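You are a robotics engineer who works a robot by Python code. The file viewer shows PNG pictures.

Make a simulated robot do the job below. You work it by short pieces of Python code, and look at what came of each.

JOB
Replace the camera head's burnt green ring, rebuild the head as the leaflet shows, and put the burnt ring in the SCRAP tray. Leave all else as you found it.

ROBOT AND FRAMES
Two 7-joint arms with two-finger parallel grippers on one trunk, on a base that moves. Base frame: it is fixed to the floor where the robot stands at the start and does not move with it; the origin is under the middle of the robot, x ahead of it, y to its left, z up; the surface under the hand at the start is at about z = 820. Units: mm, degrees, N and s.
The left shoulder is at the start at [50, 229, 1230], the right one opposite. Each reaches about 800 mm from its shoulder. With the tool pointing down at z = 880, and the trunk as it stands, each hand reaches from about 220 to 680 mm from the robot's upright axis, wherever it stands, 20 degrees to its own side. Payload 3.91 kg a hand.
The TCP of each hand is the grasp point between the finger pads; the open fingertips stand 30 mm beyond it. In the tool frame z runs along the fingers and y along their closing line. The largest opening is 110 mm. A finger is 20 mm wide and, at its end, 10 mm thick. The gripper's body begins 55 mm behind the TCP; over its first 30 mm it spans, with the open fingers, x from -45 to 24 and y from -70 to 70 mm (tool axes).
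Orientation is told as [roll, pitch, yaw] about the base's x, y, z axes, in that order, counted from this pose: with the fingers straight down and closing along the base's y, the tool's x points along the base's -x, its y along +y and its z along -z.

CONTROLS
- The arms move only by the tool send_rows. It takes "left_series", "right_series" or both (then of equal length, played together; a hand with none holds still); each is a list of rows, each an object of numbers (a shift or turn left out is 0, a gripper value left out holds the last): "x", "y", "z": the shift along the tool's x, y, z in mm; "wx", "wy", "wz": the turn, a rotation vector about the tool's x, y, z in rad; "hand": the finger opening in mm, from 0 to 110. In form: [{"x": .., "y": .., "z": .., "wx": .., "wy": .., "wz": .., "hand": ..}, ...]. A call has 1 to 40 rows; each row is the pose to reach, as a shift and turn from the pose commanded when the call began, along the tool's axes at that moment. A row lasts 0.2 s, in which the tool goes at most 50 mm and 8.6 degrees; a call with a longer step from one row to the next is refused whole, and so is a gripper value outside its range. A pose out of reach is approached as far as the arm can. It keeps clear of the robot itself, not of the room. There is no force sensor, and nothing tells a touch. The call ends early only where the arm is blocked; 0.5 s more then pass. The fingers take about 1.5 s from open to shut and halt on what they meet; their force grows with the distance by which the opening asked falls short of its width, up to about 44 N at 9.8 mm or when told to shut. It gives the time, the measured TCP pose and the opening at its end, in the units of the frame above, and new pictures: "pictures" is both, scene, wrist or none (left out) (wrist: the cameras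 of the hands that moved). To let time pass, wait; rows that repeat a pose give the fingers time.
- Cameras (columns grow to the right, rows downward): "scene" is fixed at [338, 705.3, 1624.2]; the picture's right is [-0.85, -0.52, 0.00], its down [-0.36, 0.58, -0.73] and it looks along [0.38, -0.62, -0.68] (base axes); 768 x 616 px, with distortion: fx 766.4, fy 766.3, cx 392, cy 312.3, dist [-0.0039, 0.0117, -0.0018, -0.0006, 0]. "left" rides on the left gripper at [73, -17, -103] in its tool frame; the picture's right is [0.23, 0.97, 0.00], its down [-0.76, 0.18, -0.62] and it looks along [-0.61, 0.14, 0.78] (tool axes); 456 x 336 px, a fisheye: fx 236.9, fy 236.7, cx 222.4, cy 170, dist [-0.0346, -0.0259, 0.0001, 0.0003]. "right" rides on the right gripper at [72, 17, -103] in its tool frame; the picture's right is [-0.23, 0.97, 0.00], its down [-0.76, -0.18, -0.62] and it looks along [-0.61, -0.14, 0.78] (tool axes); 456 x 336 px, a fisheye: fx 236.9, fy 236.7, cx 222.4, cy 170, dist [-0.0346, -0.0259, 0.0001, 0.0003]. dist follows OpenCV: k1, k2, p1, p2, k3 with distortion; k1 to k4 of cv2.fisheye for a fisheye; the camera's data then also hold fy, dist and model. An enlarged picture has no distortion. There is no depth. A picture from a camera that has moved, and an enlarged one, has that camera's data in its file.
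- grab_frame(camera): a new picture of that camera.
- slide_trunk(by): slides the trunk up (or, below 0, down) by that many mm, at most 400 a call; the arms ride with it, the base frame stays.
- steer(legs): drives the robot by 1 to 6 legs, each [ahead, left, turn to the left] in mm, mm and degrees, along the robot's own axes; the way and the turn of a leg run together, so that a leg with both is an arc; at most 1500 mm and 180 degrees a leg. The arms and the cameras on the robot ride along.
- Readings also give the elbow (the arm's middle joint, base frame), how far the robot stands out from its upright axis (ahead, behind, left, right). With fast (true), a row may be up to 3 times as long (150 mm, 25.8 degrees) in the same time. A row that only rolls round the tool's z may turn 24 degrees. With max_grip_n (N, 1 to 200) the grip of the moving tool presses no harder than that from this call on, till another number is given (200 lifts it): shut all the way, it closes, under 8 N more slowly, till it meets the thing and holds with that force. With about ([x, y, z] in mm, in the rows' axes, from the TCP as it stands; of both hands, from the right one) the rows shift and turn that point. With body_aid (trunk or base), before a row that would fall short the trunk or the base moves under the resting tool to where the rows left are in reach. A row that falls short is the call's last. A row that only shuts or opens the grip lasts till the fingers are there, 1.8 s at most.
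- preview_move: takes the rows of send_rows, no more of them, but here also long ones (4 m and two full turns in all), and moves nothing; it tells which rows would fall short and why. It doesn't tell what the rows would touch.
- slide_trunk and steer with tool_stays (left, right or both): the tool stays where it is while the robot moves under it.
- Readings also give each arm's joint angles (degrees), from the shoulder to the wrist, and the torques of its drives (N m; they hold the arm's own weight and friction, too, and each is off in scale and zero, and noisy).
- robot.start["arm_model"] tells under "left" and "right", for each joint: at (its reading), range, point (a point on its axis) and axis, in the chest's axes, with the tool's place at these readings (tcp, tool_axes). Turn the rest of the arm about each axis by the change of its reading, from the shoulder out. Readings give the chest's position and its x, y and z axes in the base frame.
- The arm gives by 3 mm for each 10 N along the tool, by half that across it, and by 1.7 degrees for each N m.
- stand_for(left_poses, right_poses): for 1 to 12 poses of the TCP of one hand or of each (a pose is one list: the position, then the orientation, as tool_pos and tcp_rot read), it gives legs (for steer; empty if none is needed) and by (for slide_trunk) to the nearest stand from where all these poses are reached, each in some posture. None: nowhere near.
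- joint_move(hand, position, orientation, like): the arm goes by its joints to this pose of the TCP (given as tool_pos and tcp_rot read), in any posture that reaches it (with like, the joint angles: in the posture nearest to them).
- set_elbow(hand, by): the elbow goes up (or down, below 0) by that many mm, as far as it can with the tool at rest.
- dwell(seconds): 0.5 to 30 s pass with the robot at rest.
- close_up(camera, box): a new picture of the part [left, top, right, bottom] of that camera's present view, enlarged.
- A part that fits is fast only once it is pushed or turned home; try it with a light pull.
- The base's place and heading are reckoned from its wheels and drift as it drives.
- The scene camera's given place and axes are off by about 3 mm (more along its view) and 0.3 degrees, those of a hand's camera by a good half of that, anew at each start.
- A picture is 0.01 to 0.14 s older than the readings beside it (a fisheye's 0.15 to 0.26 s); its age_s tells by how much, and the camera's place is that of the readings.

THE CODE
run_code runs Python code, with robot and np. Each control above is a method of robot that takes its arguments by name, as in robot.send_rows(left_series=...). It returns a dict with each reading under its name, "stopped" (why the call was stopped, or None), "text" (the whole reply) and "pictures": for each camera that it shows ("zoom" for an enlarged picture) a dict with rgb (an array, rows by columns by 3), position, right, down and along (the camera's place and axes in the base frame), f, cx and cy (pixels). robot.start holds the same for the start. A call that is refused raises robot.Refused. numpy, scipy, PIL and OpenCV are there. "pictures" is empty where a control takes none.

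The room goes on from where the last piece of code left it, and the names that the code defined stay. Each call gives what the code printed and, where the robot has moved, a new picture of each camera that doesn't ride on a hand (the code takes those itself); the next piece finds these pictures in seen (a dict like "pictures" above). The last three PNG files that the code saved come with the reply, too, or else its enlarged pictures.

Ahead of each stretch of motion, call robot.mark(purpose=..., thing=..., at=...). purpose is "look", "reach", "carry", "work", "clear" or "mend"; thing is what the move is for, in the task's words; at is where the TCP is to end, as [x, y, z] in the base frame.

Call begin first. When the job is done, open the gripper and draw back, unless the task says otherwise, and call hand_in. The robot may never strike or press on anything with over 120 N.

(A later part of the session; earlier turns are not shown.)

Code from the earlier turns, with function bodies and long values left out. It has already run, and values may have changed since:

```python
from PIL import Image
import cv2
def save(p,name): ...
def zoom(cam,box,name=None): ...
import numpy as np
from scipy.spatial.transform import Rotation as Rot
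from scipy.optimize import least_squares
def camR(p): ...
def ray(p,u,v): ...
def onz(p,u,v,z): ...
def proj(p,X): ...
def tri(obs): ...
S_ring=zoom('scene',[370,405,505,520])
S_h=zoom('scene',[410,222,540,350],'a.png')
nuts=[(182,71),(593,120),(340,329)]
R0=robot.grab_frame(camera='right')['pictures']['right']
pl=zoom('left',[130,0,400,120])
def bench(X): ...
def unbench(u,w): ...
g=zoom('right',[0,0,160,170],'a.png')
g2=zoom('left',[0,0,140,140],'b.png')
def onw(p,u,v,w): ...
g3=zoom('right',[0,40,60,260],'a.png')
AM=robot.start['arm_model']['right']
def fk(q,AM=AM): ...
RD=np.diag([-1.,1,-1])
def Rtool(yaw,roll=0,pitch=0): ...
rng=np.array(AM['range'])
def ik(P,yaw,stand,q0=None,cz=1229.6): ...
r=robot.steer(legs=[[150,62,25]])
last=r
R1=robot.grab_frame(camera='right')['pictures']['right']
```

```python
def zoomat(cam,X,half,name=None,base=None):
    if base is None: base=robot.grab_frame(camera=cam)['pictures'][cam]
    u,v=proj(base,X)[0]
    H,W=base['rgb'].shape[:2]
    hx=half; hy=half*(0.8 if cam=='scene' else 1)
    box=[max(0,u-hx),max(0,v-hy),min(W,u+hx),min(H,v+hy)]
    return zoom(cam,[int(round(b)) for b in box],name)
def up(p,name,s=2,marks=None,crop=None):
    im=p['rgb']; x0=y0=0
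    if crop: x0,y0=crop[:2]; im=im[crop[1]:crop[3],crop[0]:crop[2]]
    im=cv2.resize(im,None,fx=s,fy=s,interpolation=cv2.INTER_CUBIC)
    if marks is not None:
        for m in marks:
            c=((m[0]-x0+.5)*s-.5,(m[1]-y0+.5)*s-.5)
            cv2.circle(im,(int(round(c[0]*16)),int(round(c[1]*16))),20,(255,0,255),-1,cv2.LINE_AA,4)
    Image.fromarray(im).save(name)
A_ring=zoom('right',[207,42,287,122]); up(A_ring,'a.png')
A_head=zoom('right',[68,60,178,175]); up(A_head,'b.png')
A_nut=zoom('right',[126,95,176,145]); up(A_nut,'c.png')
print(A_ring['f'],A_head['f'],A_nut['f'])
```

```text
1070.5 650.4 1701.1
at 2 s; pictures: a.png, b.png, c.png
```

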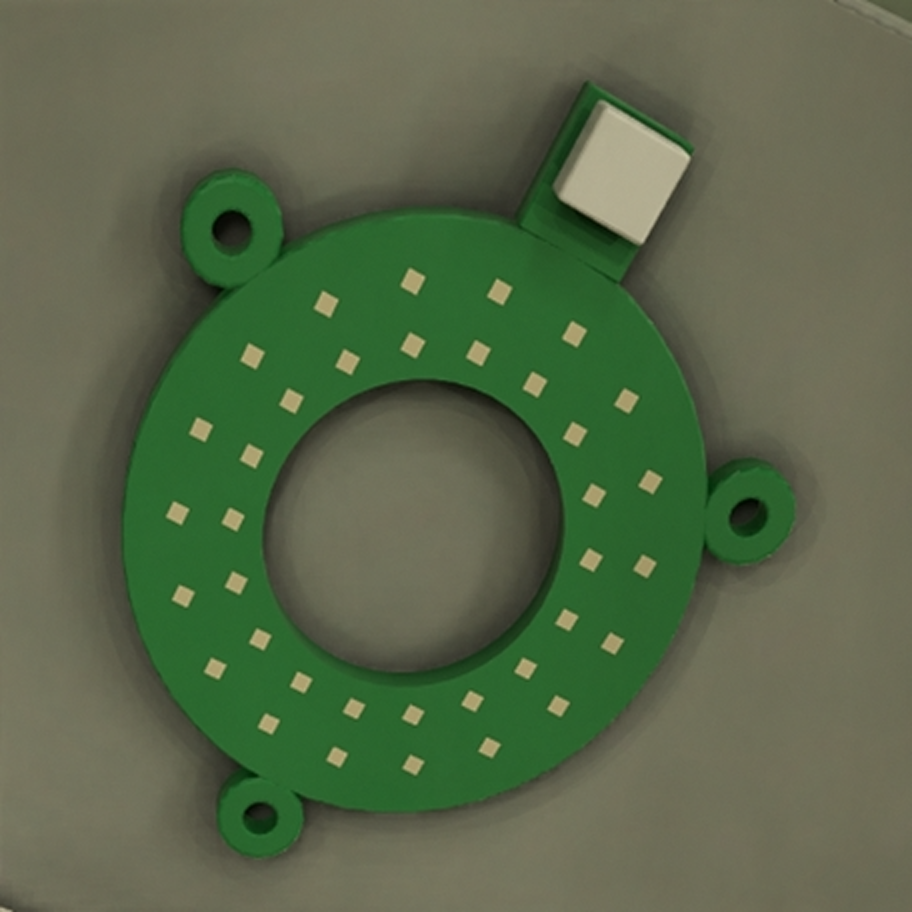

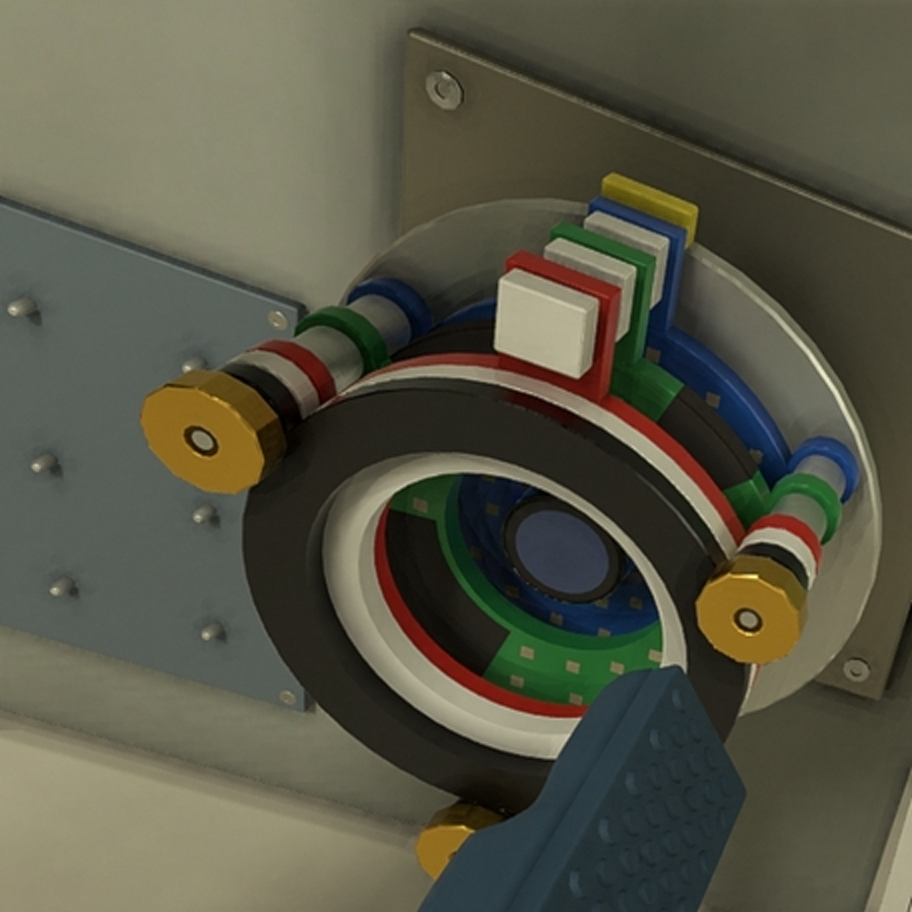

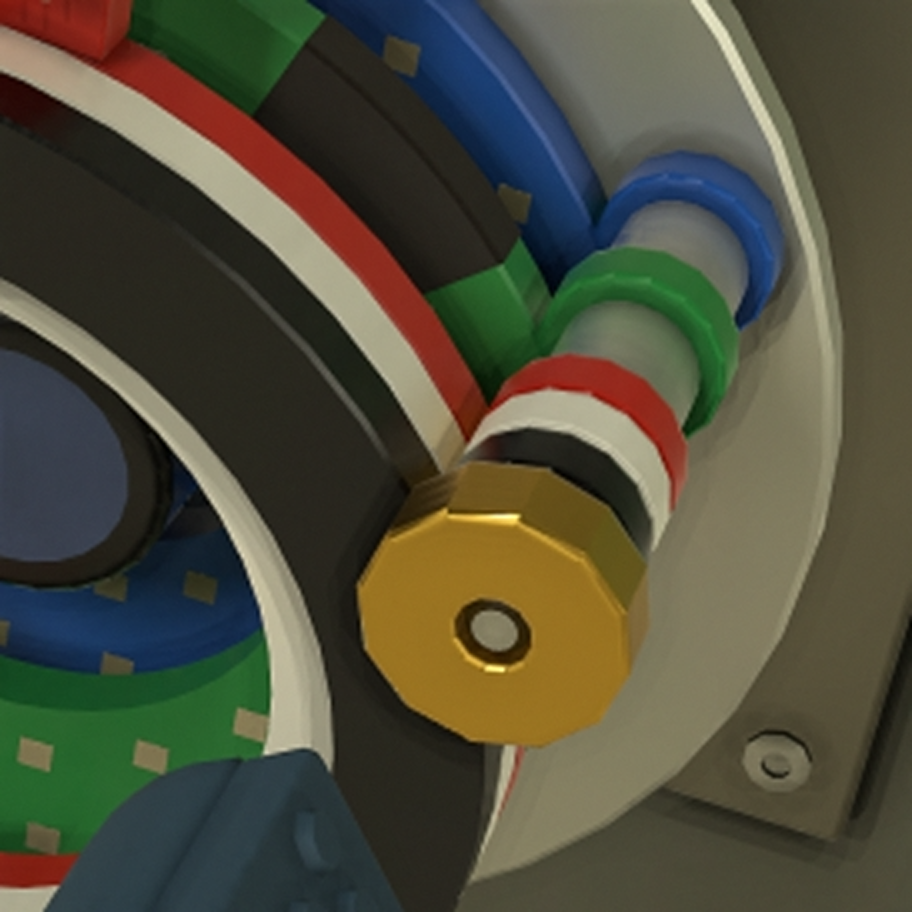

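```python
def dn(x,y,s=2): return ((x+.5)/s-.5,(y+.5)/s-.5)
hs=[dn(260,818),dn(231,231),dn(748,516)]
for z in [824,826.5,829]:
    P=np.array([onz(A_ring,*h,z) for h in hs]); print(z,P[:,:2].ravel(),P.mean(0),[round(np.linalg.norm(P[i]-P[(i+1)%3]),2) for i in range(3)])
print(tri([(S_h,340,329),(A_nut,*dn(494,631))]))
print(tri([(S_h,340,329),(A_head,*dn(748,620))]))
print(tri([(S_h,593,120),(A_head,*dn(203,440))]))
print(tri([(S_h,586,346),(A_head,*dn(540,326))]))
print(tri([(S_h,666,562),(A_head,*dn(444,90))]), onz(A_head,*dn(444,90),829))
for z in [985,990,995,1000]:
    a=onz(A_head,*dn(748,620),z); b=onz(A_head,*dn(203,440),z); print(z,a,b,np.linalg.norm(a-b))
```

```text
824 [665.18 169.68 554.53 139.47 583.78 250.22] [601.16 186.46 824.  ] [np.float64(114.71), np.float64(114.55), np.float64(114.51)]
826.5 [664.08 169.37 554.06 139.33 583.14 249.45] [600.43 186.05 826.5 ] [np.float64(114.04), np.float64(113.89), np.float64(113.85)]
829 [662.97 169.07 553.59 139.2  582.51 248.68] [599.69 185.65 829.  ] [np.float64(113.38), np.float64(113.23), np.float64(113.19)]
(array([631.22,  53.88, 996.66]), array([0.41, 0.41]))
(array([631.3 ,  53.76, 996.57]), array([0.38, 0.38]))
(array([ 609.63,  -53.29, 1001.26]), array([0.94, 0.94]))
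(array([581.44,   6.53, 978.05]), array([0.54, 0.54]))
(array([573.39, -69.12, 837.41]), array([0.08, 0.08])) [575.48 -72.83 829.  ]
985 [637.83  51.11 985.  ] [617.16 -63.56 985.  ] 116.51053949449468
990 [634.81  52.3  990.  ] [614.52 -60.26 990.  ] 114.37429931307749
995 [631.8   53.49 995.  ] [611.88 -56.96 995.  ] 112.2380591316603
1000 [ 628.78   54.69 1000.  ] [ 609.25  -53.67 1000.  ] 110.10181895024306
at 2 s; pictures: none, as the robot has not moved
```

```python
def toolpose(r,h='right'):
    e=r[h+'_tcp_rot']; return np.array(r[h+'_tool_pos'],float), Rot.from_euler('xyz',e,degrees=True).as_matrix()@RD
P,Rt=toolpose(last)
print('cam in tool',Rt.T@(R1['position']-P)); print(camR(R1)@Rt)
print(last['right_tool_pos'],last['right_tcp_rot'],repr(R1['position']),list(R1['right']))
F1=zoom('right',[110,125,165,180]); up(F1,'a.png')
F2=zoom('right',[290,90,345,145]); up(F2,'b.png')
up(zoom('scene',[480,470,560,570]),'c.png',1)
```

```text
cam in tool [  73.32   19.16 -101.77]
[[-0.22  0.97  0.  ]
 [-0.76 -0.18 -0.63]
 [-0.61 -0.14  0.78]]
[547.9, 129.1, 1155.8] [0.0, 0.1, 24.5] array([ 473.4,  116.2, 1257.7]) [np.float64(-0.1997), np.float64(0.9798), np.float64(-0.0004)]
at 2 s; pictures: a.png, b.png, c.png
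```

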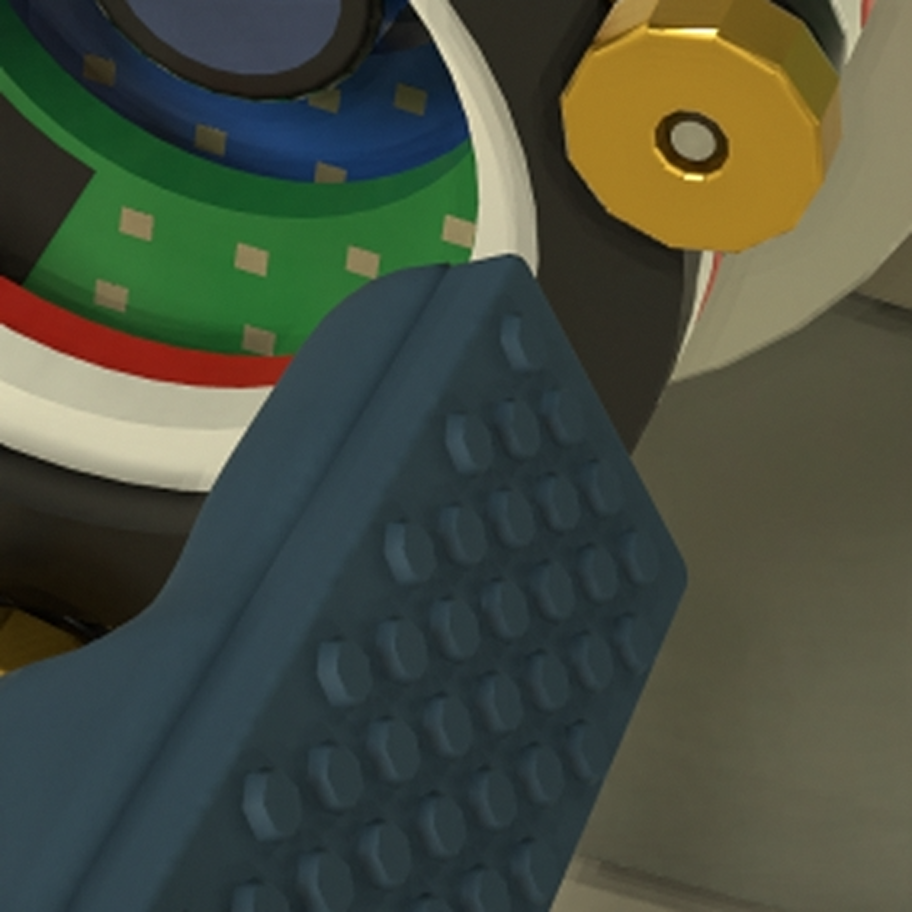

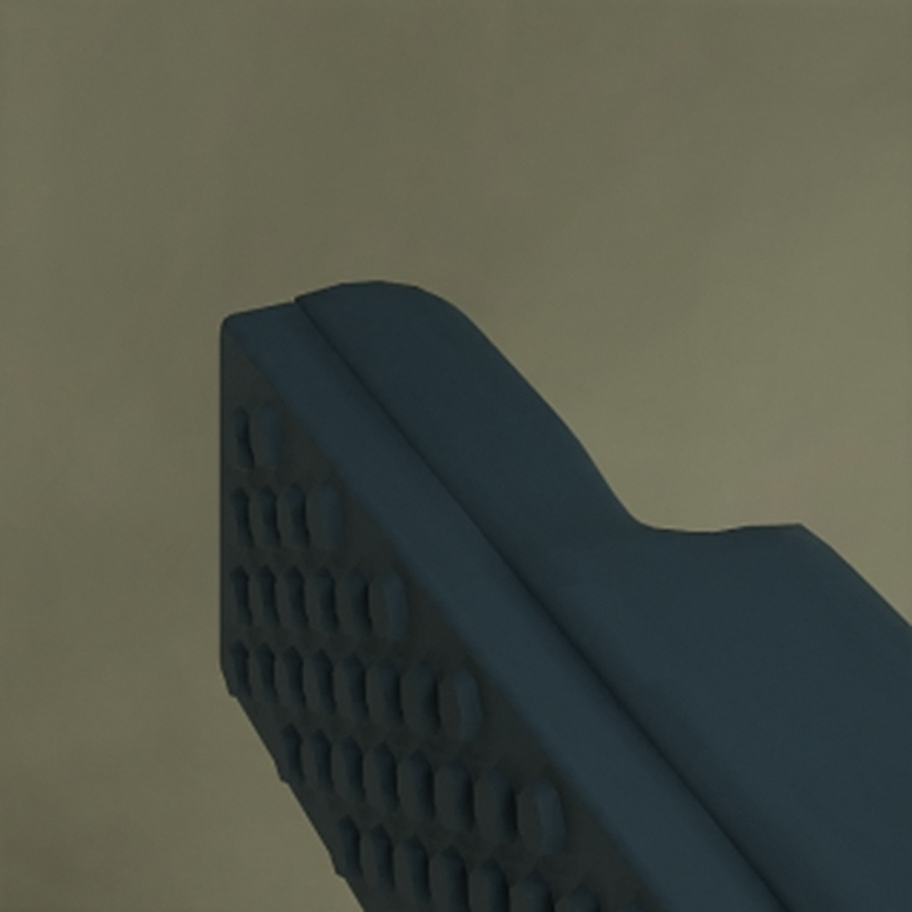

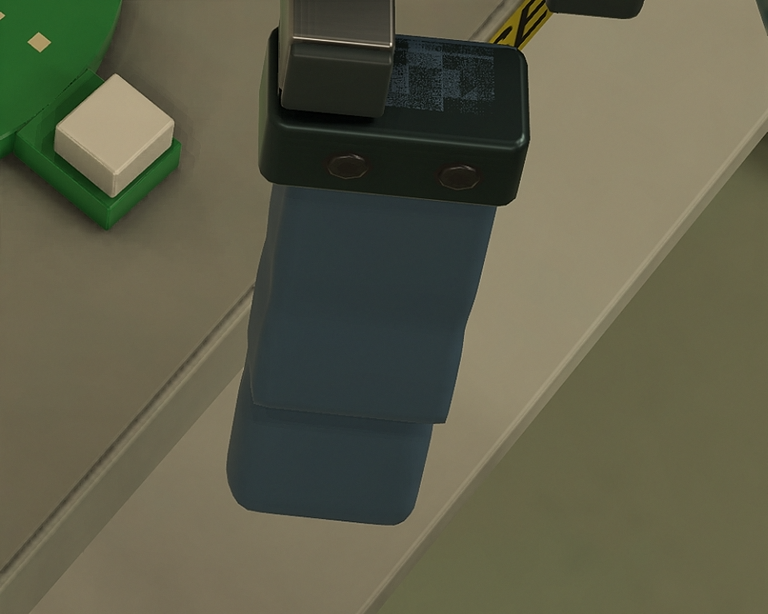

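```python
Rc_t=np.array([[-0.2250,0.9744,0.0],[-0.7625,-0.1761,-0.6225],[-0.6066,-0.1401,0.7826]])
for pp,rr in [(R0,robot.start),(R1,last)]:
    P,Rt=toolpose(rr); M=camR(pp)@Rt
    with np.printoptions(precision=4): print(M, Rt.T@(pp['position']-P))
U,S_,Vt=np.linalg.svd(Rc_t); Rc_t=U@Vt
tc=np.array([72,17,-103.])
def intool(p,Rc=None,t=None):
    q=dict(p); Rc=Rc_t if Rc is None else Rc
    q['position']=tc if t is None else t; q['right'],q['down'],q['along']=Rc; return q
def onplane(p,u,v,ax,val):
    d=ray(p,u,v); o=np.array(p['position'],float); return o+d*(val-o[ax])/d[ax]
print([onplane(intool(F1),*dn(*q),1,-55) for q in [(522,254),(690,578),(160,912),(550,912)]])
print([onplane(intool(F2),*dn(*q),1,55) for q in [(221,318),(221,678),(650,912),(365,912)]])
```

```text
[[-0.2268  0.9739  0.0015]
 [-0.7618 -0.1764 -0.6233]
 [-0.6068 -0.1425  0.782 ]] [  72.6765   16.1764 -101.0452]
[[-0.2246  0.9745  0.    ]
 [-0.76   -0.1751 -0.6258]
 [-0.6098 -0.1406  0.7799]] [  73.3194   19.1561 -101.7722]
[array([  8.97, -55.  ,  29.89]), array([ -9.98, -55.  ,  29.64]), array([  8.61, -55.  , -15.71]), array([-10.02, -55.  ,   4.61])]
[array([ 8.4 , 55.  , 31.03]), array([-11.23,  55.  ,  31.01]), array([  7.55,  55.  , -19.3 ]), array([-10.95,  55.  ,   8.5 ])]
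at 2 s; pictures: none, as the robot has not moved
```

```python
zt=990.2
vs=[(358,590),(385,541),(447,515),(517,517),(583,552),(624,610),(630,672),(600,722),(541,746),(477,740),(411,708),(366,652)]
c=onz(A_nut,*dn(494,631),zt); V=np.array([onz(A_nut,*dn(*v),zt) for v in vs])-c
print(c,np.hypot(V[:,0],V[:,1]),np.degrees(np.arctan2(V[:,1],V[:,0]))%30)
# heights in scene picture
from scipy.optimize import brentq
zs=997
cs=onz(S_h,340,329,zs); d=(S_h['position']-cs)[:2]; d/=np.linalg.norm(d)
for n,r_,v in [('nut top',10.7,357),('nut bot',11,386),('black bot',9,413),('white bot',9,436),('red bot',9,458),('green top',9,509),('green bot',9,527),('blue top',9,575),('blue bot',9,595)]:
    z=brentq(lambda z:proj(S_h,[*(cs[:2]+d*r_),z])[0,1]-v,850,1050); print(n,round(z-zs,1))
Pn=np.array([onz(S_h,*n,zs) for n in nuts]); C=Pn.mean(0); print(Pn,C,[np.linalg.norm(Pn[i]-Pn[(i+1)%3]) for i in range(3)])
for n,z,qs in [('black out',zs-10,[(156,205),(580,235),(360,80)]),('black in',zs-10,[(206,210),(529,220),(365,106)]),('white in',zs-17,[(236,235),(497,245),(360,148)])]:
    print(n,[round(np.linalg.norm((onz(S_h,*q,z)-C)[:2]),1) for q in qs])
Cr=np.array([onz(A_ring,*h,825.5) for h in hs]).mean(0)
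print('green out',[np.linalg.norm(onz(A_ring,*dn(*q),825.5)-Cr) for q in [(124,530),(420,210),(400,812)]],'in',[np.linalg.norm(onz(A_ring,*dn(*q),825.5)-Cr) for q in [(262,530),(425,379),(405,686),(565,520)]])
print('hole',np.linalg.norm(onz(A_ring,*dn(211,231),825.5)-onz(A_ring,*dn(252,231),825.5)),'ear',np.linalg.norm(onz(A_ring,*dn(181,231),825.5)-onz(A_ring,*dn(283,231),825.5)))
print('nut hole',np.linalg.norm(onz(A_nut,*dn(455,631),zt)-onz(A_nut,*dn(532,631),zt)),'tip',np.linalg.norm(onz(A_nut,*dn(471,631),zt)-onz(A_nut,*dn(518,631),zt)))
```

```text
[634.64  52.45 990.2 ] [11.79 11.64 11.33 11.75 12.   11.99 11.99 11.96 11.78 11.61 11.82 11.92] [21.65 23.02 20.87 20.86 21.26 21.44 21.65 21.66 21.05 22.93 22.3  21.59]
nut top -0.1
nut bot -9.9
black bot -21.2
white bot -29.3
red bot -37.3
green top -56.0
green bot -62.7
blue top -80.9
blue bot -88.6
[[719.29 -19.33 997.  ]
 [612.5  -59.22 997.  ]
 [631.51  53.95 997.  ]] [654.43  -8.2  997.  ] [np.float64(113.9962098550472), np.float64(114.75033605063004), np.float64(114.35447506531318)]
black out [np.float64(58.0), np.float64(57.7), np.float64(52.4)]
black in [np.float64(44.7), np.float64(43.6), np.float64(40.5)]
white in [np.float64(36.8), np.float64(36.2), np.float64(30.5)]
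green out [np.float64(57.19784179268411), np.float64(58.37479623665598), np.float64(57.798401116647305)] in [np.float64(29.938645095433873), np.float64(29.59599881562076), np.float64(30.030621862405468), np.float64(29.989394177527227)]
hole 7.466803679297065 ear 18.575947233713528
nut hole 6.783312418120916 tip 4.140462244996971
at 2 s; pictures: none, as the robot has not moved
```

```python
class Hand: pass
CMD={'right':dict(P=np.array([547.0,130.4,1155.0]),yaw=24.6,w=110.),'left':dict(P=np.array([441.7,372.5,1172.6]),yaw=24.6,w=110.)}
# camera-derived TCP
def camtcp(p,Rc=None,t=None):
    Rc=Rc_t if Rc is None else Rc; t=tc if t is None else t
    Rt=camR(p).T@Rc
    return np.array(p['position'])-Rt@t, Rot.from_matrix(Rt@RD.T).as_euler('xyz',degrees=True)
print(camtcp(R0),camtcp(R1))
def path(hand,wps,v=40,wv=20,ease=True):
    """wps: list of dict(P,yaw,w,[n],[v]); returns list of absolute (P,yaw,w)"""
    c=CMD[hand]; P,yaw,w=c['P'].copy(),c['yaw'],c['w']; out=[]
    for wp in wps:
        P2=np.array(wp.get('P',P),float); y2=wp.get('yaw',yaw); w2=wp.get('w',w)
        n=wp.get('n') or int(max(1,np.ceil(np.linalg.norm(P2-P)/wp.get('v',v)-1e-6),np.ceil(abs(y2-yaw)/wp.get('wv',wv)-1e-6)))
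        for i in range(1,n+1):
            s=i/n; out.append((P+(P2-P)*s,yaw+(y2-yaw)*s,w2 if wp.get('wnow',True) else w+(w2-w)*s))
        P,yaw,w=P2,y2,w2
    return out
def torows(hand,pts):
    c=CMD[hand]; R=Rtool(c['yaw']); rows=[]
    for P,yaw,w in pts:
        d=R.T@(P-c['P'])
        rows.append(dict(x=float(d[0]),y=float(d[1]),z=float(d[2]),wz=float(-np.radians(yaw-c['yaw'])),hand=float(w)))
    return rows
LOG=[]
def go(wps,left=None,pics='wrist',quiet=False,**kw):
    global last
    pts=path('right',wps) if wps and isinstance(wps[0],dict) else wps
    args={}
    if left:
        lp=path('left',left); n=max(len(lp),len(pts))
        lp+= [lp[-1]]*(n-len(lp)); pts+=[pts[-1]]*(n-len(pts)); args['left_series']=torows('left',lp)
    r=robot.send_rows(right_series=torows('right',pts),pictures=pics,**args,**kw)
    CMD['right']=dict(P=pts[-1][0].copy(),yaw=pts[-1][1],w=pts[-1][2])
    if left: CMD['left']=dict(P=lp[-1][0].copy(),yaw=lp[-1][1],w=lp[-1][2])
    last=r; c=CMD['right']
    e=np.array(r['right_tool_pos'])-c['P']; ey=(r['right_tcp_rot'][2]-c['yaw']+180)%360-180
    s=f"t={r['t']} cmd={c['P']} yaw={c['yaw']:.1f} err={e} rot={r['right_tcp_rot'][:2]},{ey:.1f} w={r['right_width']} stop={r['stopped']}"
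    ct=None
    if 'right' in r['pictures']:
        ct=camtcp(r['pictures']['right']); s+=f"\n   cam err={ct[0]-c['P']} rot={ct[1][:2]},{(ct[1][2]-c['yaw']+180)%360-180:.2f}"
    s+=f"\n   q={r['right_joint angles']} tq={r['right_joint torques']} el={r['right_elbow']} chest={r['chest position']}"
    LOG.append((dict(c),{k:v for k,v in r.items() if k!='pictures'},ct))
    if not quiet: print(s)
    if r['stopped']: print(r['text'])
    return r
def rob2base(x,y):
    a=np.radians(24.8); return np.array([135+x*np.cos(a)-y*np.sin(a),95+x*np.sin(a)+y*np.cos(a)])
wp=[dict(P=[634.6,52.4,1050],yaw=-233.3,w=44,n=12)]
lw=[dict(P=[*rob2base(280,220),1130],n=8)]
print(robot.preview_move(right_series=torows('right',path('right',wp)))['text'])
print(robot.preview_move(left_series=torows('left',path('left',lw)))['text'])
```

```text
(array([ 391.66, -138.83, 1154.02]), array([ 0.  ,  0.06, -0.11])) (array([ 546.22,  130.63, 1154.89]), array([-0.06, -0.14, 24.53]))
every row is in reach
every row is in reach
at 2 s; pictures: scene
```

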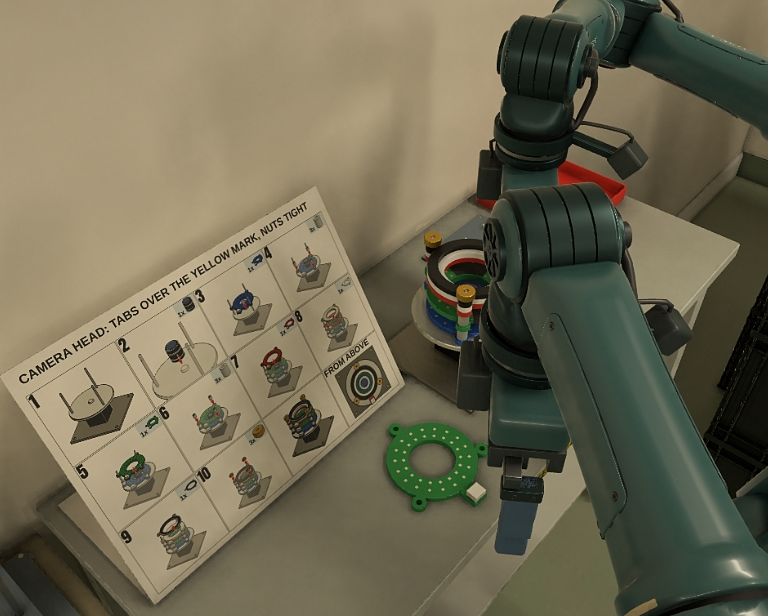

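```python
CMD['right']['P']=np.array([546.6,130.3,1155.0]); CMD['right']['yaw']=24.55
robot.mark(purpose='reach',thing='first nut',at=[634.6,52.4,1050])
try:
    r=go(wp,left=lw)
    B0=r['pictures']['right']
    B_n=zoomat('right',[634.6,52.4,990],30,base=B0); up(B_n,'a.png',marks=proj(B_n,[634.6,52.4,990.2]))
    up(B0,'b.png')
except robot.Refused as e: print('refused',e)
```

```text
refused row 1 steps farther than a row can; nothing moved
at 2 s; pictures: scene
```

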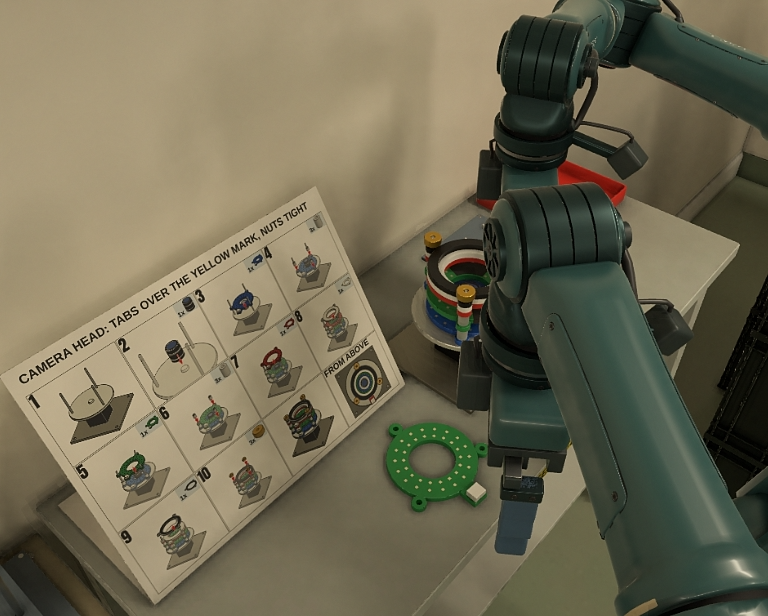

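```python
wp=[dict(P=[634.6,52.4,1050],yaw=-233.3,w=44,wv=8.5)]
lw=[dict(P=[*rob2base(280,220),1130],n=10)]
robot.mark(purpose='reach',thing='first nut',at=[634.6,52.4,1050])
r=go(wp,left=lw)
B0=r['pictures']['right']
B_n=zoomat('right',[634.6,52.4,990],30,base=B0); up(B_n,'a.png',marks=proj(B_n,[634.6,52.4,990.2]))
up(B0,'b.png')
```

```text
t=8.6 cmd=[ 634.6   52.4 1050. ] yaw=-233.3 err=[0.5 0.9 0.1] rot=[0.0, 0.1],-0.1 w=43.3 stop=None
   cam err=[0.41 0.06 0.03] rot=[0.01 0.05],-0.31
   q=[95.7, 55.1, -95.8, 108.0, -87.3, 88.0, 130.7] tq=[13.41, -0.32, 6.23, -0.61, -0.46, -0.17, 0.28] el=[547.0, -233.5, 1251.2] chest=[131.3, 92.4, 1232.9]
at 9 s; pictures: scene, a.png, b.png
```

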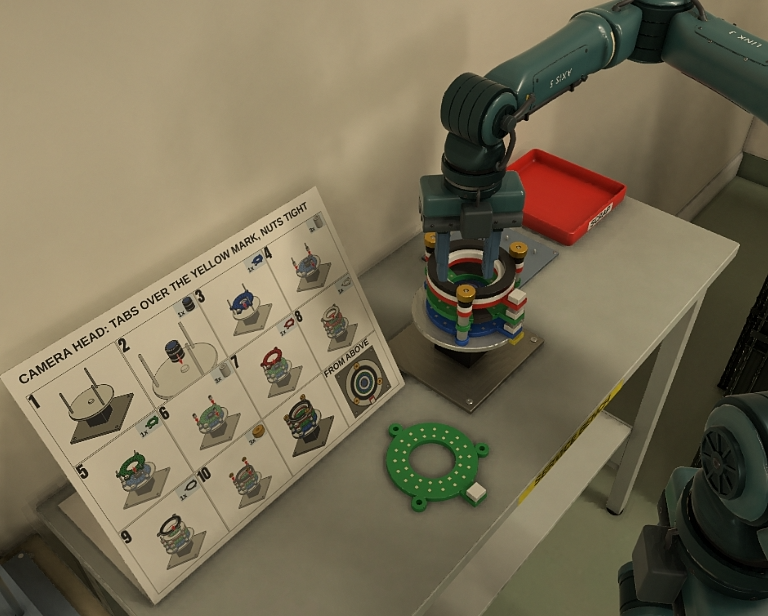

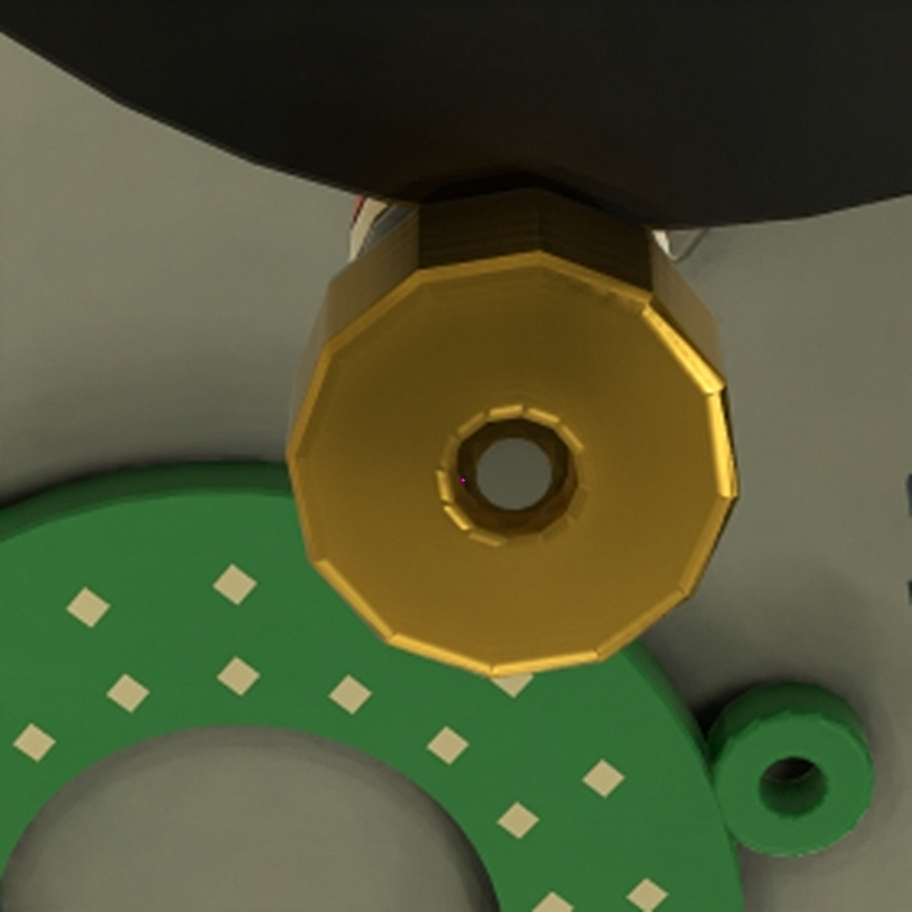

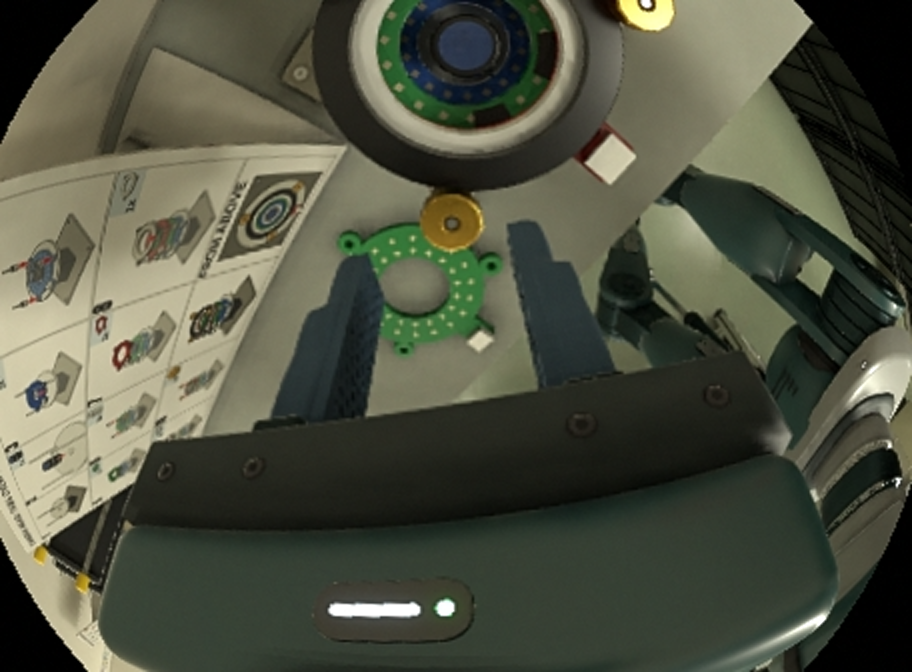

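```python
B_ring=zoom('right',[163,102,257,186]); up(B_ring,'a.png')
B_rn=zoom('right',[295,0,350,30]); up(B_rn,'b.png')
B_top=zoom('right',[125,0,345,60]); up(B_top,'c.png')
B_n2=B_n
```

```text
at 9 s; pictures: a.png, b.png, c.png
```

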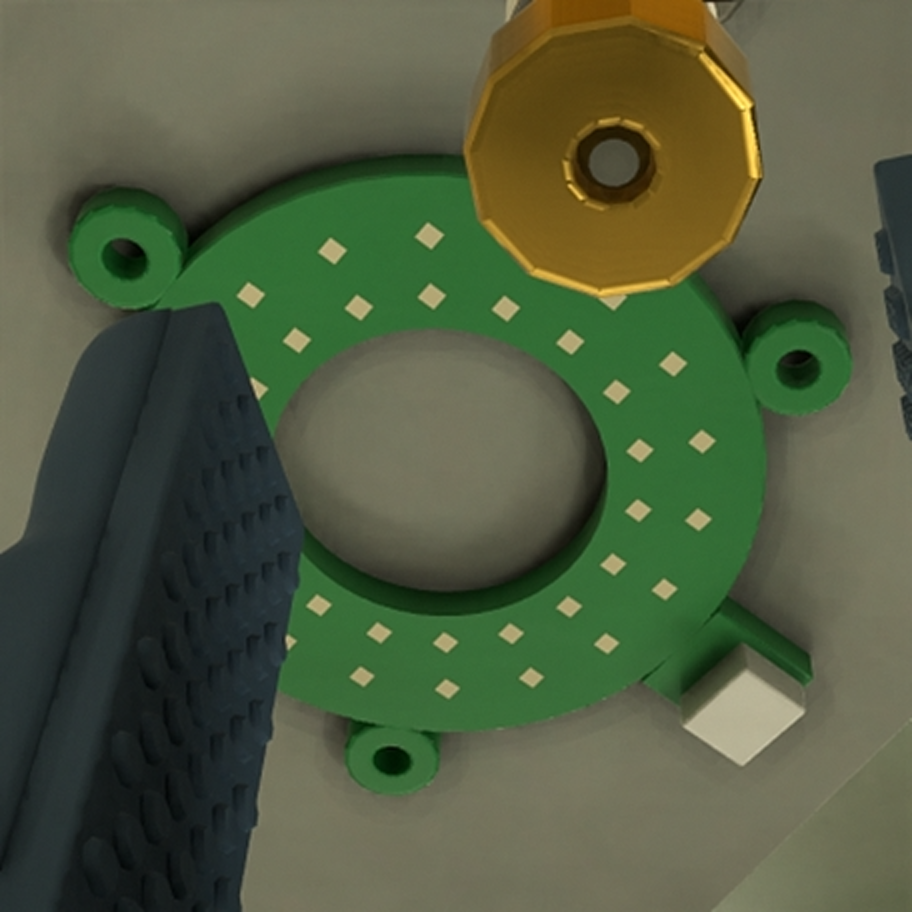

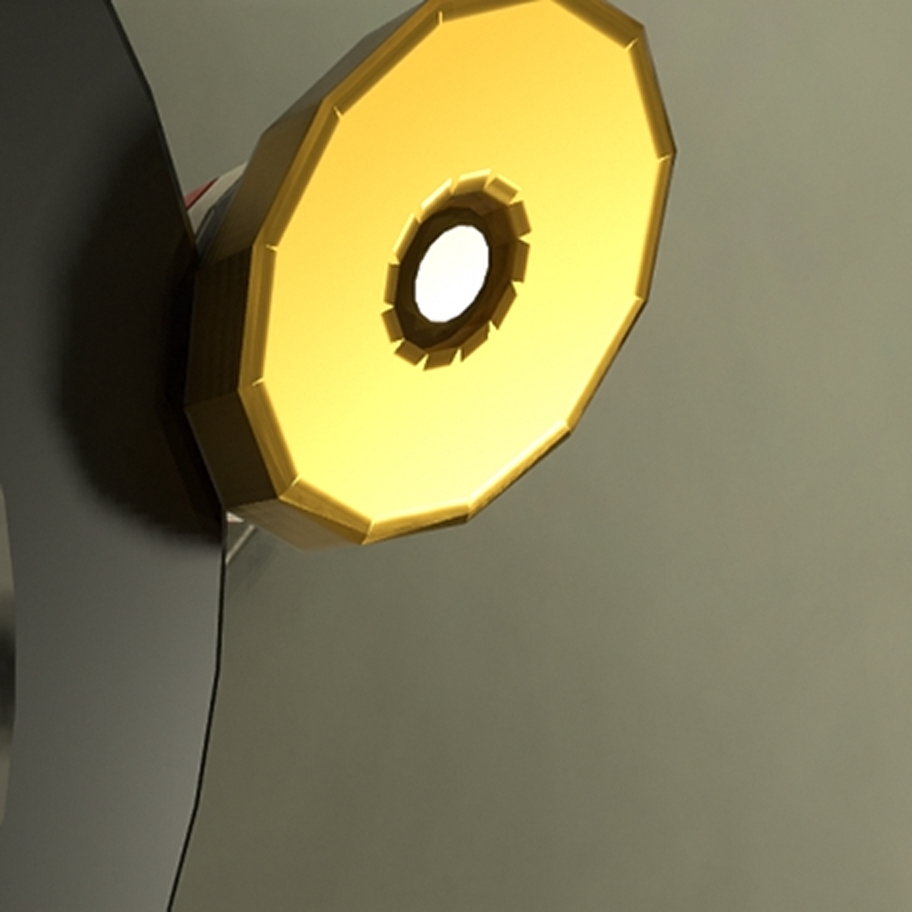

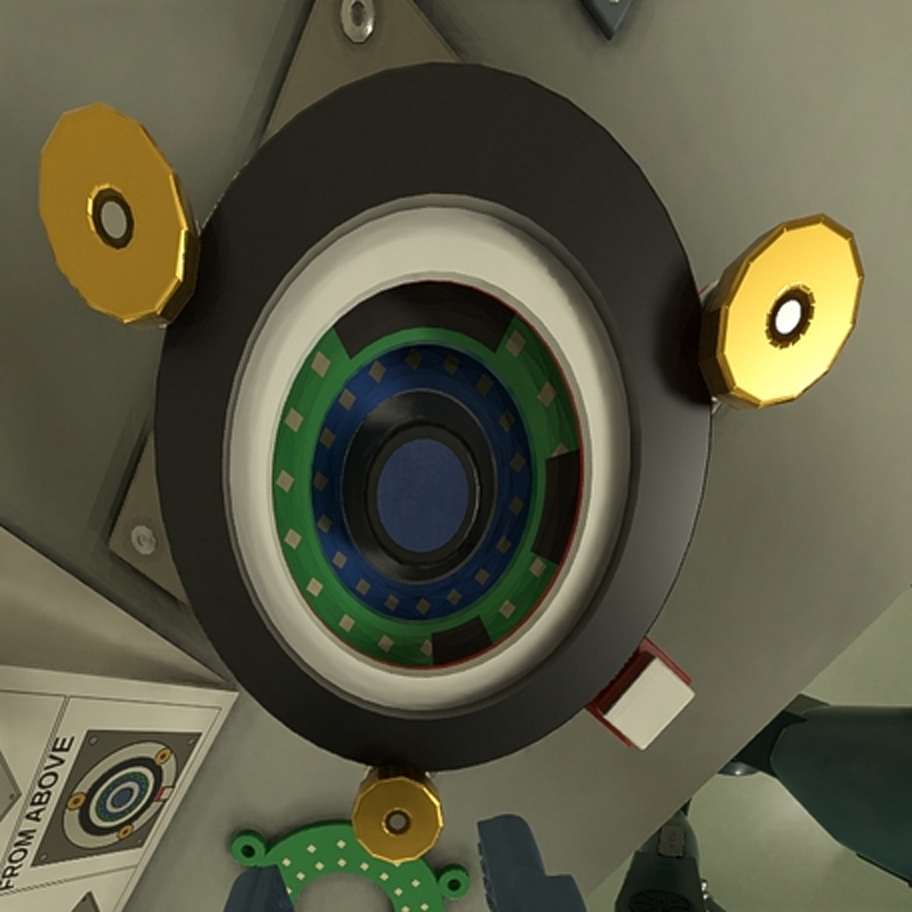

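```python
B_f=zoom('right',[165,95,285,185]); up(B_f,'a.png')
SB=zoom('scene',[410,222,540,350],'b.png')
SB2=zoom('scene',[430,255,510,325],'c.png')
print(SB2['f'])
```

```text
6722.9
at 9 s; pictures: a.png, b.png, c.png
```

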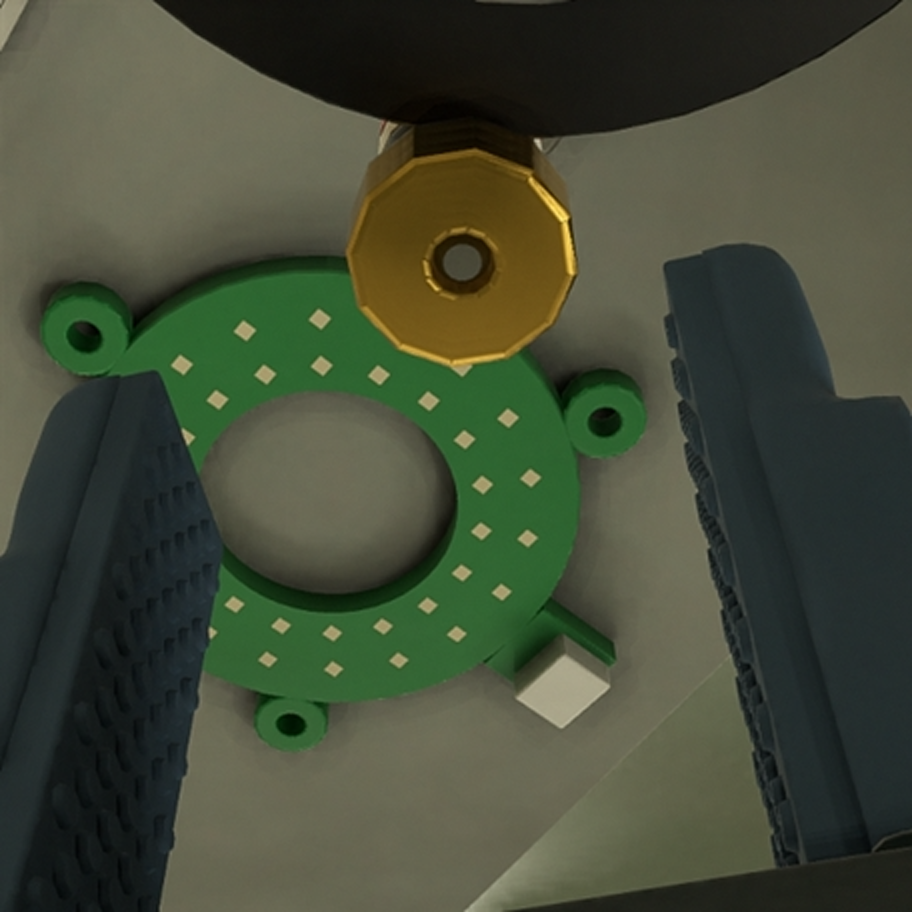

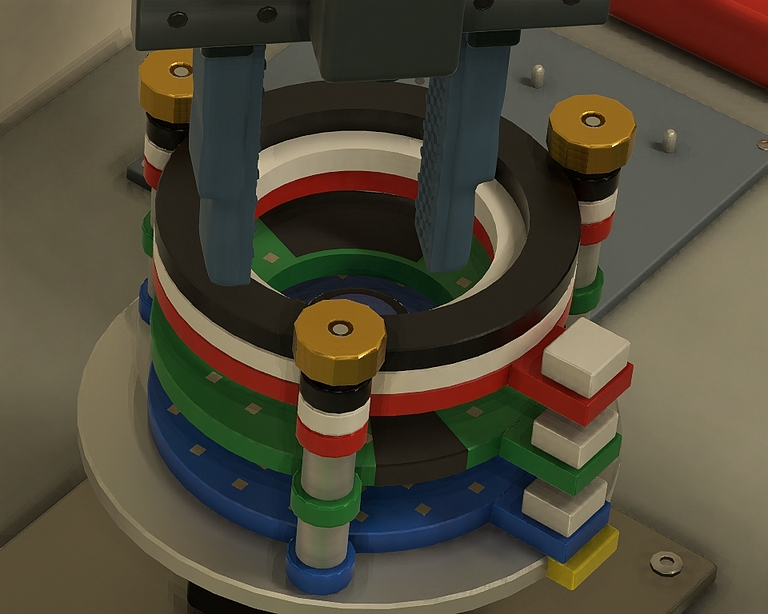

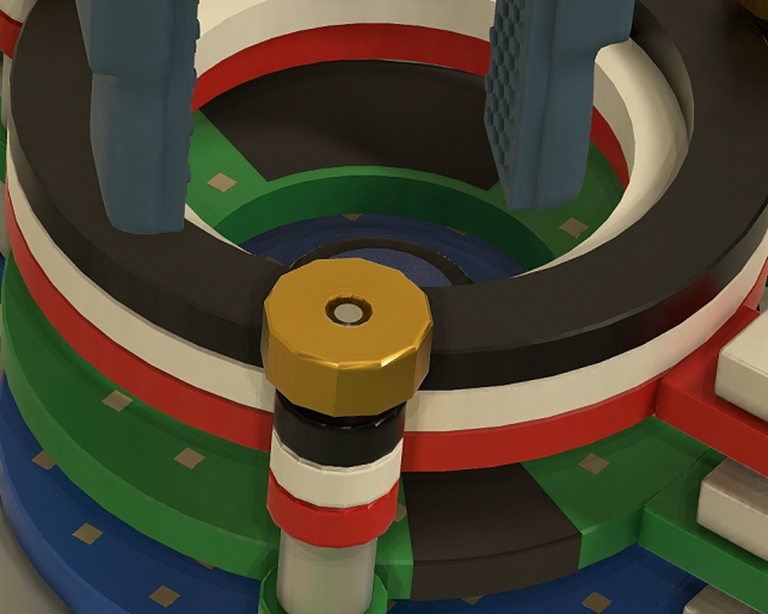

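```python
def corr(p,m):
    """apply mount correction m (rotvec deg, shift mm; camera frame)"""
    q=dict(p); R=camR(p); R2=Rot.from_rotvec(np.radians(m[:3])).as_matrix()@R
    q['position']=np.array(p['position'])+R.T@m[3:6]; q['right'],q['down'],q['along']=R2; return q
OBS=[] # (kind,pic,name,uv,viewid)
def ob(p,name,x,y,view,s=2): OBS.append((p,name,dn(x,y,s),view))
for n,q in dict(e0=(260,818),e1=(231,231),e2=(748,516),tbn=(622,172)).items(): ob(A_ring,n,*q,'A')
for n,q in dict(e0=(124,259),e1=(797,369),e2=(391,760),tbn=(743,708)).items(): ob(B_ring,n,*q,'B')
ob(A_nut,'nL',494,631,'A'); ob(B_n,'nL',513,473,'B'); ob(A_head,'nR',203,440,'A'); ob(B_rn,'nR',452,273,'B'); ob(B_top,'nF',113,218,'B')
ob(A_head,'tbr',540,326,'A'); ob(B_top,'tbr',649,704,'B'); ob(A_head,'scr',444,90,'A')
for n,q in dict(e0=(160,126),e1=(620,233),e2=(285,519),tbn=(590,454)).items(): ob(S_ring,n,*q,'S',1)
for n,q in dict(nF=(182,71),nR=(593,120),nL=(340,329),tbr=(586,346),scr=(666,562)).items(): ob(S_h,n,*q,'S',1)
FOBS=[(F1,1,-1,110,dn(522,254)),(F1,-1,-1,110,dn(690,578)),(F2,1,1,110,dn(221,318)),(F2,-1,1,110,dn(221,678)),
      (B_f,1,-1,44,dn(160,370)),(B_f,-1,-1,44,dn(222,542)),(B_f,1,1,44,dn(664,262))]
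SF=[(SB2,B0,-1,-1,44,(184,231)),(SB2,B0,-1,1,44,(510,208))]
PT=dict(e0=[664,169,825],e1=[554,139,825],e2=[583,249,825],tbn=[525,205,835],nL=[634,52,990],nR=[614,-60,990],nF=[722,-22,990],tbr=[584,3,972],scr=[575,-73,828])
def bundle(sig=0.3):
    global MR,MS,PT,VW
    names=sorted(set(o[1] for o in OBS)); views=sorted(set(o[3] for o in OBS)-{'S'})
    x0=np.r_[np.zeros(12),9.6,0,np.concatenate([PT[n] for n in names]),np.zeros(6*len(views))]
    def un(x):
        pts={n:x[14+3*i:17+3*i] for i,n in enumerate(names)}; k=14+3*len(names)
        return x[:6],x[6:12],x[12],x[13],pts,{v:x[k+6*i:k+6*i+6] for i,v in enumerate(views)}
    def e(p,X,uv):
        d=ray(p,*uv); v=X-p['position']; c=np.cross(d,v); return c
    def f(x,show=False):
        mr,ms,hw,dw,pts,vw=un(x); res=[]
        for p,n,uv,v in OBS:
            q=corr(p,ms) if v=='S' else corr(p,mr+vw[v])
            c=e(q,pts[n],uv); res+=list(c/0.2)
            if show and np.linalg.norm(c)>0.3: print(n,v,round(np.linalg.norm(c),2))
        for p,sx,sy,w,uv in FOBS:
            c=e(corr(intool(p),mr),np.array([sx*hw,sy*(w/2+dw),30]),uv); res+=list(c/0.4)
            if show: print('f',sx,sy,w,round(np.linalg.norm(c),2))
        for ps,pr_,sx,sy,w,uv in SF:
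            P,eul=camtcp(pr_); R=Rot.from_euler('xyz',eul,degrees=True).as_matrix()@RD
            c=e(corr(ps,ms),P+R@np.array([sx*hw,sy*(w/2+dw),30]),uv); res+=list(c/0.6)
            if show: print('sf',round(np.linalg.norm(c),2))
        res+=list(mr[:3]/0.2)+list(mr[3:]/1.5)+list(ms[:3]/0.6)+list(ms[3:]/8)
        for v in views: res+=list(vw[v][:3]/0.05)+list(vw[v][3:]/sig)
        for g in (['e0','e1','e2'],['nL','nR','nF']):
            for i in range(3):
                res.append((np.linalg.norm(pts[g[i]]-pts[g[i-1]])-np.linalg.norm(pts['nL']-pts['nR']))/0.1); res.append((pts[g[i]][2]-pts[g[i-1]][2])/0.3)
        return np.array(res)
    s=least_squares(f,x0); f(s.x,True)
    MR,MS,hw,dw,pts,VW=un(s.x); PT.update(pts)
    print('cost',s.cost,'MR',MR,'MS',MS,hw,dw); print(VW)
    for n in names: print(n,pts[n])
    print('side',np.linalg.norm(pts['nL']-pts['nR']))
bundle()
```

```text
e0 A 0.94
e1 A 0.73
e2 A 0.65
tbn A 0.86
e0 B 1.07
e1 B 0.62
e2 B 0.77
tbn B 0.82
nR A 0.95
nR B 0.4
nF B 0.76
scr A 0.4
e0 S 0.48
e1 S 0.38
e2 S 0.34
nF S 0.4
nL S 0.57
scr S 0.4
f 1 -1 110 0.35
f -1 -1 110 0.61
f 1 1 110 0.41
f -1 1 110 0.72
f 1 -1 44 0.11
f -1 -1 44 0.74
f 1 1 44 0.57
sf 0.59
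sf 0.81
cost 233.90826568209715 MR [ 0.51 -0.28 -0.35 -1.27 -1.29 -3.51] MS [ -0.06  -0.64  -1.3  -10.08  -0.71   3.65] 9.796419416088865 0.8628780885340042
{'A': array([ 0.02,  0.37, -0.37, -0.78, -0.29, -0.26]), 'B': array([ 0.04, -0.28,  0.35, -0.64,  0.52,  0.13])}
e0 [665.66 167.6  827.64]
e1 [554.64 140.08 827.71]
e2 [586.23 249.94 827.6 ]
nF [718.32 -25.85 993.07]
nL [632.83  50.19 992.99]
nR [609.93 -61.8  993.24]
scr [573.19 -73.07 830.26]
tbn [531.94 205.24 835.32]
tbr [581.83   2.21 972.27]
side 114.31377065447637
at 9 s; pictures: none, as the robot has not moved
```

```python
print(B_n['age_s'],B_ring['age_s'],B_top['age_s'])
t1=zoom('right',[163,102,257,186])
r=robot.dwell(seconds=0.5); print(r['text'])
B1=robot.grab_frame(camera='right')['pictures']['right']; print(camtcp(B0),camtcp(B1))
t2=zoom('right',[163,102,257,186]); up(t2,'a.png')
g=lambda p:np.float32(cv2.cvtColor(p['rgb'],cv2.COLOR_RGB2GRAY))
print(cv2.phaseCorrelate(g(B_ring)[150:400,150:400],g(t1)[150:400,150:400]),cv2.phaseCorrelate(g(B_ring)[150:400,150:400],g(t2)[150:400,150:400]))
```

```text
0.213 0.213 0.213
t: 9.1
left_tool_pos: [295.8, 413.2, 1130.0]
left_tcp_rot: [0.0, 0.1, 24.6]
left_width: 110.1
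left_joint angles: [105.0, 66.3, -83.9, 139.6, -70.9, 98.0, -105.0]
left_joint torques: [7.25, -2.75, 3.44, -2.21, -0.16, -0.06, -0.01]
left_elbow: [90.2, 631.8, 1271.2]
right_tool_pos: [634.9, 53.3, 1050.2]
right_tcp_rot: [0.0, 0.1, 126.9]
right_width: 43.3
right_joint angles: [95.7, 55.1, -95.8, 108.0, -87.3, 88.1, 130.5]
right_joint torques: [13.82, -0.7, 6.46, -0.91, -0.38, -0.13, 0.26]
right_elbow: [547.0, -233.5, 1251.2]
trunk travel left (down, up): [-450.0, 53.0]
robot x, y, heading: [135.3, 95.3, 24.8]
stands out: [500.0, 295.0, 563.0, 536.0]
chest position: [131.2, 92.4, 1232.9]
chest axes: [[0.9094, 0.416, 0.0], [-0.416, 0.9094, 0.0], [0.0, 0.0, 1.0]]
(array([ 635.01,   52.46, 1050.03]), array([  0.01,   0.05, 126.39])) (array([ 633.77,   52.78, 1049.68]), array([  0.  ,   0.09, 126.64]))
((0.012816866760232415, 0.0018605853715882859), 1.00173709375) ((13.09077561606459, 4.311137309478866), 0.2761064949951172)
at 9 s; pictures: scene, a.png
```

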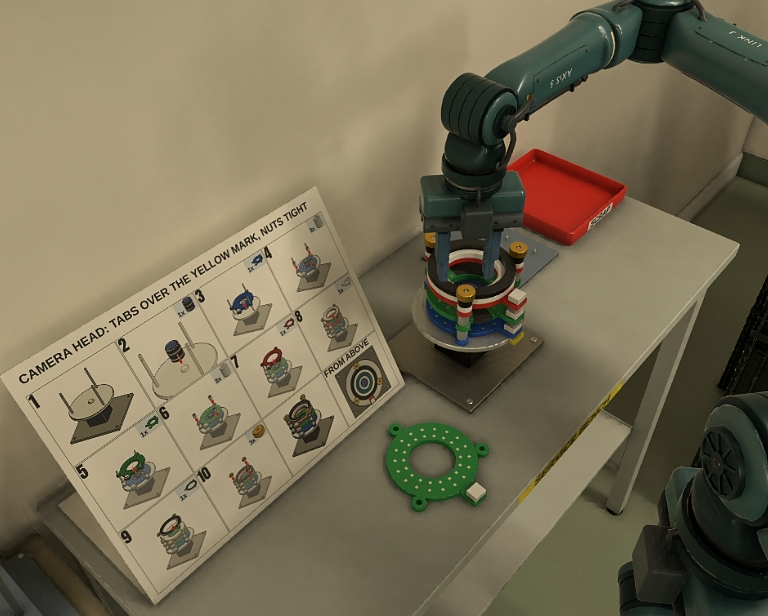

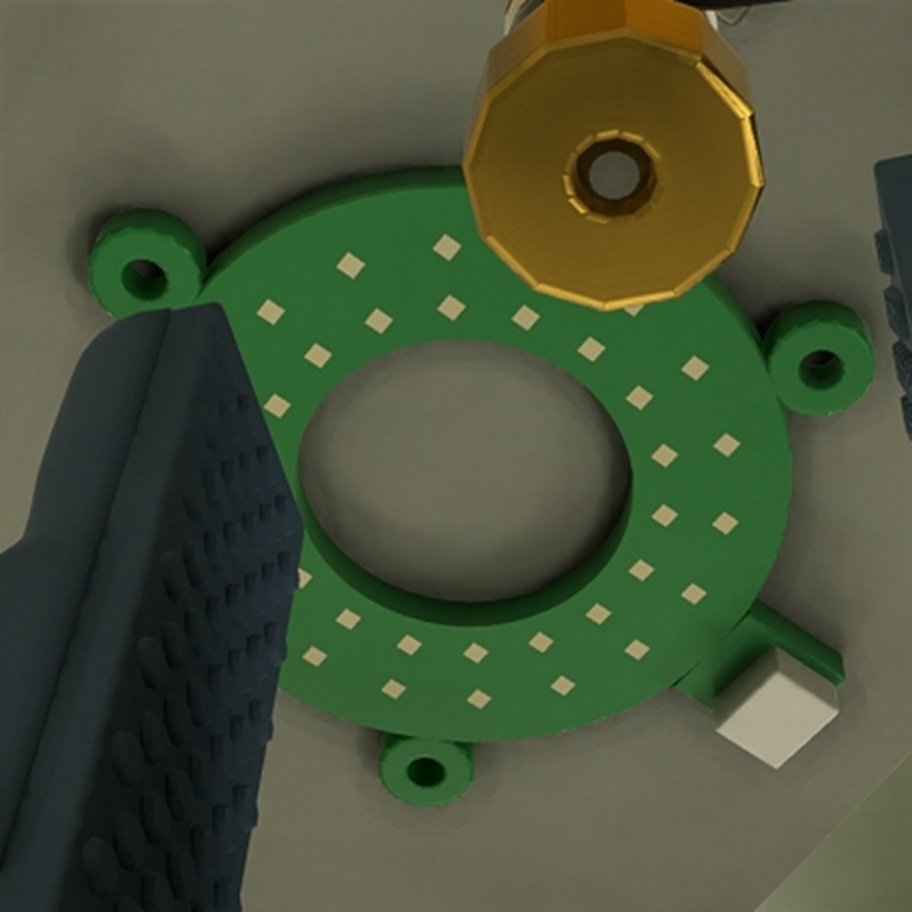

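```python
B_ring=t2
B_n=zoom('right',[195,82,255,142]); up(B_n,'a.png')
B_top=zoom('right',[125,0,345,60]); up(B_top,'b.png')
SB2=zoom('scene',[430,255,510,325],'c.png')
```

```text
at 9 s; pictures: a.png, b.png, c.png
```

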